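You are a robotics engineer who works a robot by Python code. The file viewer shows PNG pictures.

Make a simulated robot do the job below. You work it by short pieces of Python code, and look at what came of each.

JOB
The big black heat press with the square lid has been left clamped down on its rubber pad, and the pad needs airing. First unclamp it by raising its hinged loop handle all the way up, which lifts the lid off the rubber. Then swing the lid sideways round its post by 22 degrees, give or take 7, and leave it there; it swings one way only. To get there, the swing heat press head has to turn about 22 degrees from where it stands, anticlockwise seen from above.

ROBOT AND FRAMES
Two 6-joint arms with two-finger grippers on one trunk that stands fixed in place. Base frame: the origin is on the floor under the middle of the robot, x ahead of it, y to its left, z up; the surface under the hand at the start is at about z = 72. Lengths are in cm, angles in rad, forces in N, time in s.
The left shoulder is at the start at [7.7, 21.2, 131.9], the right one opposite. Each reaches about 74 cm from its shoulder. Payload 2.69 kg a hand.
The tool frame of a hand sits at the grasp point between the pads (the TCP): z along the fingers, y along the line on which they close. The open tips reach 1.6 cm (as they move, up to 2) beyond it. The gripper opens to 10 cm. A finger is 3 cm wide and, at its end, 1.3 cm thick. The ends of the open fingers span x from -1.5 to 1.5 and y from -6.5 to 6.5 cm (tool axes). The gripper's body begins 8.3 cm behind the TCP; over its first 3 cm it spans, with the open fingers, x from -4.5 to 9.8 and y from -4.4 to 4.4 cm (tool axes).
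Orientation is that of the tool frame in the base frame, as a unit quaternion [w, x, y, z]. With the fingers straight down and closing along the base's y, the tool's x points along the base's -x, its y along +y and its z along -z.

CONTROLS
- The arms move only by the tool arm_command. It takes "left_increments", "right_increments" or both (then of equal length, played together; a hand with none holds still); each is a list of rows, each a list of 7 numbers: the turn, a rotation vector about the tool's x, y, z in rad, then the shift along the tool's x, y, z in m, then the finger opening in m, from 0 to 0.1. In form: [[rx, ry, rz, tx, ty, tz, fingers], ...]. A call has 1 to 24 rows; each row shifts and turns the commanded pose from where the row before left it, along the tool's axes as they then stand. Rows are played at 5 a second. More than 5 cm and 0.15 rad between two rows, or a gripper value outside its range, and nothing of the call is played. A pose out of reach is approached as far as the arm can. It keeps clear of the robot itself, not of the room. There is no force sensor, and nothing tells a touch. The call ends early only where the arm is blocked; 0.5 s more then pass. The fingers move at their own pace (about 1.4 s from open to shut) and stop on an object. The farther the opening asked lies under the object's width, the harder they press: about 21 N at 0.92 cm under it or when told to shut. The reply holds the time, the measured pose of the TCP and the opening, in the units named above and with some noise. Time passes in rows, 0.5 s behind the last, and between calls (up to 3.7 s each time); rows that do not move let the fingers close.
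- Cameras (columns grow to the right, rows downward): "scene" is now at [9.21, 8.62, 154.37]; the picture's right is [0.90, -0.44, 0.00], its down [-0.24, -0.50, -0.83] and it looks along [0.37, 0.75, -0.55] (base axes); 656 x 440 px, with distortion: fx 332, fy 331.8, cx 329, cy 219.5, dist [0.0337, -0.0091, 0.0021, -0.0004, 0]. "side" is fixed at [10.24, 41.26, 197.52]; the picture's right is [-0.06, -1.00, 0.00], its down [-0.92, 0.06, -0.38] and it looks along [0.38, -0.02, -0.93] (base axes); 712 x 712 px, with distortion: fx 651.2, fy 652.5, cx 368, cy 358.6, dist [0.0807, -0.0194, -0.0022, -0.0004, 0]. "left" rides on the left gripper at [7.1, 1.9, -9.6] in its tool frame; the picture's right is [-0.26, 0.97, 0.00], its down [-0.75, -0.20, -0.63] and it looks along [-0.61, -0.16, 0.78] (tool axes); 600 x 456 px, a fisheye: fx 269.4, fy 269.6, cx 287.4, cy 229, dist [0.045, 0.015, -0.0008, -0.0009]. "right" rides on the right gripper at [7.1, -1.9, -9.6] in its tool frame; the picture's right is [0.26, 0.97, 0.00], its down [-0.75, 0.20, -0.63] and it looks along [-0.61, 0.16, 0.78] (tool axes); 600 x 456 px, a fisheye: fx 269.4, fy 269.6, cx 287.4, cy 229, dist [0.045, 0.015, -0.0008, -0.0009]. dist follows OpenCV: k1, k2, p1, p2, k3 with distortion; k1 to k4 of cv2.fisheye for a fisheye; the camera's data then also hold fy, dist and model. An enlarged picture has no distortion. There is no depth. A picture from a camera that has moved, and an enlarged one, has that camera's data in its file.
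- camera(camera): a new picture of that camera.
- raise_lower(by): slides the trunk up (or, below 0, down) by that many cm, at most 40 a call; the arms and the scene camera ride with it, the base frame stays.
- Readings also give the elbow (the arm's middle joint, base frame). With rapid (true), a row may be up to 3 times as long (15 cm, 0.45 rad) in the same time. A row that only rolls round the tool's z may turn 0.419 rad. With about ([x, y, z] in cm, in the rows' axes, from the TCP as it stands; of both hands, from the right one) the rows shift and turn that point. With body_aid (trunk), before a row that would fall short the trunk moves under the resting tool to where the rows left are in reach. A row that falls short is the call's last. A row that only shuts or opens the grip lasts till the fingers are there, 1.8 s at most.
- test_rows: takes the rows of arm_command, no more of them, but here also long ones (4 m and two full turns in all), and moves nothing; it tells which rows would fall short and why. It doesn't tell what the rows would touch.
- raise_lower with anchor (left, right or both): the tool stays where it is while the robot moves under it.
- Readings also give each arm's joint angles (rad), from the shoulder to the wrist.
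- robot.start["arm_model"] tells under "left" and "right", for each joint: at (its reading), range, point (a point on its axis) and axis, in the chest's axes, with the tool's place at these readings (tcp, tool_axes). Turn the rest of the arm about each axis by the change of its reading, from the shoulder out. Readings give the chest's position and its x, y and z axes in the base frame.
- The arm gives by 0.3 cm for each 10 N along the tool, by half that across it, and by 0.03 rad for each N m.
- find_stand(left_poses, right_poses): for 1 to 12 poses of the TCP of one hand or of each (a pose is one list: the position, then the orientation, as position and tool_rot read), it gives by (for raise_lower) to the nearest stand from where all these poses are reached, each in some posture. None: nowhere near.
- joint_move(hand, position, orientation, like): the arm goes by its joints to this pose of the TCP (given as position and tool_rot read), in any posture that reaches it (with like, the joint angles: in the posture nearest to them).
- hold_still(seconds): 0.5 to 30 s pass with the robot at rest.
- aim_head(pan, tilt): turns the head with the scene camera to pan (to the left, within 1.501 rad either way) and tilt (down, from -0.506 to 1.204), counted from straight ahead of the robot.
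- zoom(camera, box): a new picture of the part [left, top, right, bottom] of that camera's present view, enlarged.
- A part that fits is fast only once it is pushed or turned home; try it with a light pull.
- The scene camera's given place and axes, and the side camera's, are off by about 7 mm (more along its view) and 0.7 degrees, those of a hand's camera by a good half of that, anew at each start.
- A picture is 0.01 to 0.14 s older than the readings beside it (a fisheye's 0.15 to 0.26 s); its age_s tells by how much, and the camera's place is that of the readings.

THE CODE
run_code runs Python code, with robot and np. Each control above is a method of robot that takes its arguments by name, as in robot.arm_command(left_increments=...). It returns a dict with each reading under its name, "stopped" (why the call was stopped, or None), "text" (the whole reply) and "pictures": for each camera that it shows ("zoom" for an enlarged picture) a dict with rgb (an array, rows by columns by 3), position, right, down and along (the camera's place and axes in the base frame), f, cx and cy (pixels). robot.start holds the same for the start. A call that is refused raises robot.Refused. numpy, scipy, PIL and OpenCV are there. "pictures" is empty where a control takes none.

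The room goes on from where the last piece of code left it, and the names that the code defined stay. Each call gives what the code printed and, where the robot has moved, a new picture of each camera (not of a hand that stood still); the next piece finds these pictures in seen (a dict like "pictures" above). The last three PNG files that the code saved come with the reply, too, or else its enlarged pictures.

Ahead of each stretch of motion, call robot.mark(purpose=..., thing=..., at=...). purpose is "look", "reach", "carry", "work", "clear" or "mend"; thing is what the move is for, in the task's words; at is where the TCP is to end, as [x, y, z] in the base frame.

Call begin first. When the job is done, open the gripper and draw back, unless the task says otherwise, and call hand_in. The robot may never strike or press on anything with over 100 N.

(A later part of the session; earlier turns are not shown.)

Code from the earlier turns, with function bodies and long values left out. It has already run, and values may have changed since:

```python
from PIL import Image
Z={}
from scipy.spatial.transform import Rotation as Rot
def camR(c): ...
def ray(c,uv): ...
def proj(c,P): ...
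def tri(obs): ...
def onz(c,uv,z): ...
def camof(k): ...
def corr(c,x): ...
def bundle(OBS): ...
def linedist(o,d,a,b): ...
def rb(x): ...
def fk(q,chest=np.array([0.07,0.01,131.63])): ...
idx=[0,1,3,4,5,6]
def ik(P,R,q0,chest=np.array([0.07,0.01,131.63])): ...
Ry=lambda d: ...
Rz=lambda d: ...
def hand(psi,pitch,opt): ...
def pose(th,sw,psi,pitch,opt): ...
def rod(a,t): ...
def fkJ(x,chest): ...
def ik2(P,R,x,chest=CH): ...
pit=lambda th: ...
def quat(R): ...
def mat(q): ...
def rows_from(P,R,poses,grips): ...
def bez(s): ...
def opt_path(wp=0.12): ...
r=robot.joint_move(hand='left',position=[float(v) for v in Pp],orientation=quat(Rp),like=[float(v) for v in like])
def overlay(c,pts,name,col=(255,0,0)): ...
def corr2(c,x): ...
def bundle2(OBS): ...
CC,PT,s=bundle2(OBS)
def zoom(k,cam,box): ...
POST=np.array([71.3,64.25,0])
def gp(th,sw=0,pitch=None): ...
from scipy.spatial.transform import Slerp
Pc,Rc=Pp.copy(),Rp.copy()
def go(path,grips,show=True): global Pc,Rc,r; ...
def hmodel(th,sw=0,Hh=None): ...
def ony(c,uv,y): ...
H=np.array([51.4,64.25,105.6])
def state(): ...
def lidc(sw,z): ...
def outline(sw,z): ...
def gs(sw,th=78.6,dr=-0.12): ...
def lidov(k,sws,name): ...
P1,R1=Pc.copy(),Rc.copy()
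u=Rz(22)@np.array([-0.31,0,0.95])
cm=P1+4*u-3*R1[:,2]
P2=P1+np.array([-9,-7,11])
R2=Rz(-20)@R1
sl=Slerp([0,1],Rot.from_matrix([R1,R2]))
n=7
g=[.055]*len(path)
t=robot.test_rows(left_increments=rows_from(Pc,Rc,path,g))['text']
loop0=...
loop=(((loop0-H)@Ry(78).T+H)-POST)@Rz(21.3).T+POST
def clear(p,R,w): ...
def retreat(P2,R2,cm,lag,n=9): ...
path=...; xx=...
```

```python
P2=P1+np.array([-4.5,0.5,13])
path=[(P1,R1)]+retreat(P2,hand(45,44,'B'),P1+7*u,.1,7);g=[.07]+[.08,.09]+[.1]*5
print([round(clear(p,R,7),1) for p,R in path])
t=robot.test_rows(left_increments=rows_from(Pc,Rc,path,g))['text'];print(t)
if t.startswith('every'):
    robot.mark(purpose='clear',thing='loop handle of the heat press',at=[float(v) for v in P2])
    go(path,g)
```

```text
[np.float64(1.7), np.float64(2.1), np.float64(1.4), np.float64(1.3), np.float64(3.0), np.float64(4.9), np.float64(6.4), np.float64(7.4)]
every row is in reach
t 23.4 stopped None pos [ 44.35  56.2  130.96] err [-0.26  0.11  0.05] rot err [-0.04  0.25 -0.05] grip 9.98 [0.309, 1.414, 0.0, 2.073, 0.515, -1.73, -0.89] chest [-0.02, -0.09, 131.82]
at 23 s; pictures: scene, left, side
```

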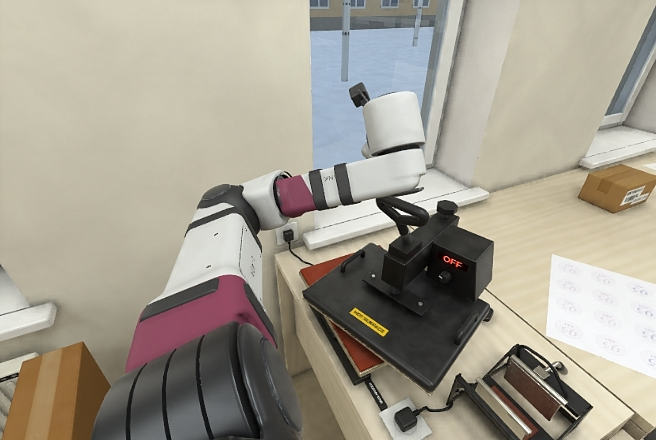

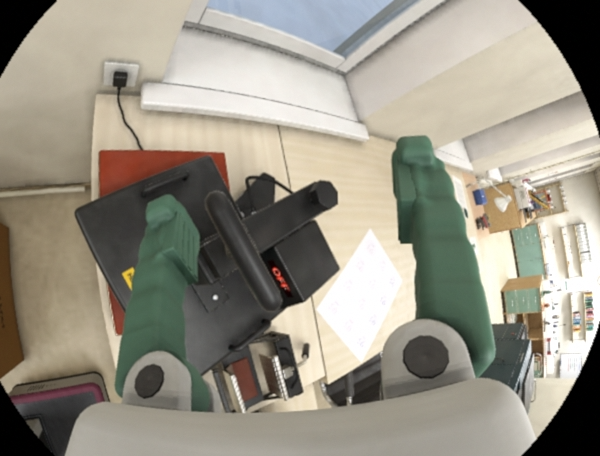

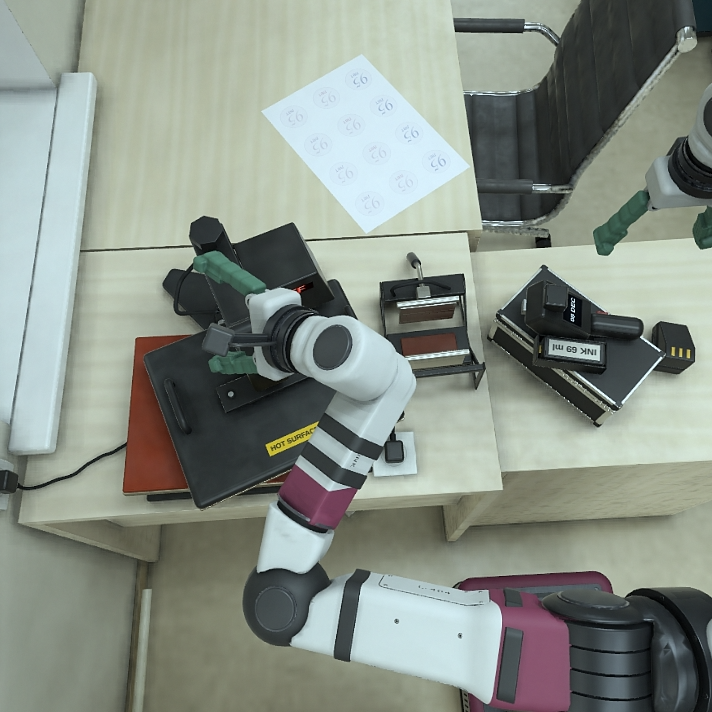

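```python
c=zoom('sc12','scene',[290,185,520,400]);overlay(c,list(hmodel(78,21.3))+[Rz(21.3)@(PT[n]+[0,0,2.2]-POST)+POST for n in('stFL','stBL','stFR','stBR')],'o1.png')
c=zoom('l11','left',[180,170,350,330]);overlay(c,hmodel(78,21.3),'o2.png')
c=zoom('s12','side',[90,280,400,560]);Image.fromarray(c['rgb']).save('o3.png')
def ang(c,a,b,z):
    d=onz(c,b,z)-onz(c,a,z);return np.degrees(np.arctan2(d[1],d[0]))
print('lid left edge start',ang(Z['s1'],(107,635),(135,305),86.5),'now',ang(Z['s11'],(240,552),(120,216),88.7))
print('bolts start',ang(Z['s2'],(639,407),(228,431),90.5),'now',ang(Z['s11'],(495,222),(320,296),92.7))
print('change of lid picture since release',np.abs(Z['s12']['rgb'][200:560,80:330].astype(float)-Z['s11']['rgb'][200:560,80:330]).mean())
```

```text
lid left edge start 0.24345386190394241 now 21.419718726372356
bolts start 90.14387533458851 now 111.49146519801856
change of lid picture since release 3.240174074074074
at 23 s; pictures: o1.png, o2.png, o3.png
```

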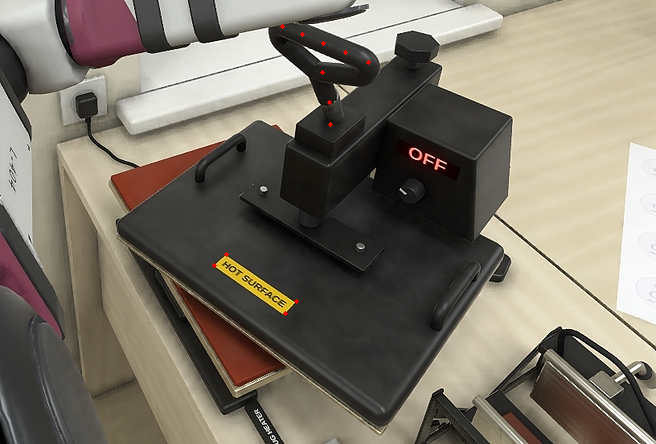

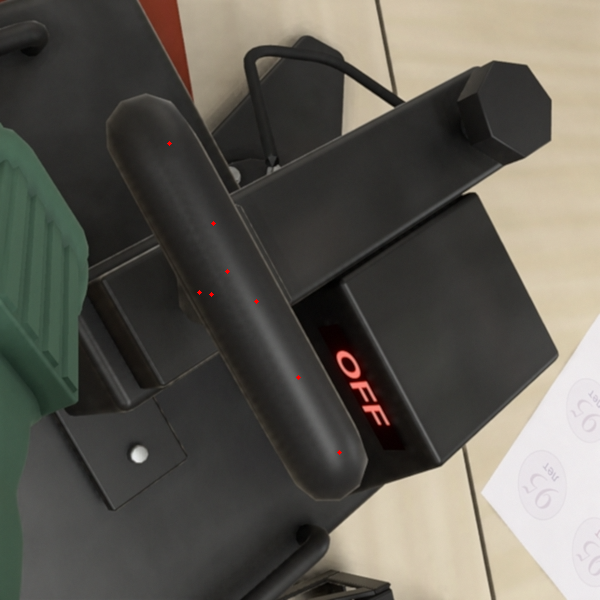

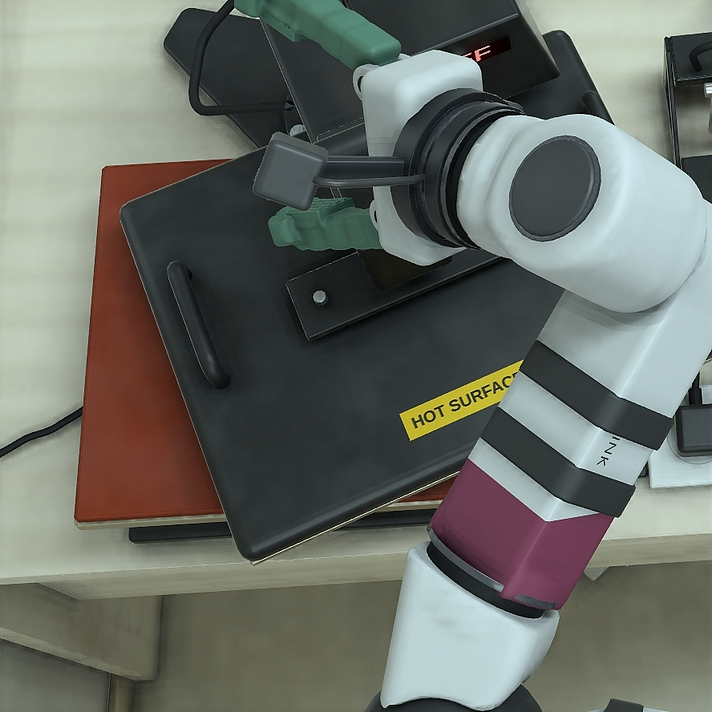

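Request:
hand_in()

```text
Handed in.
```

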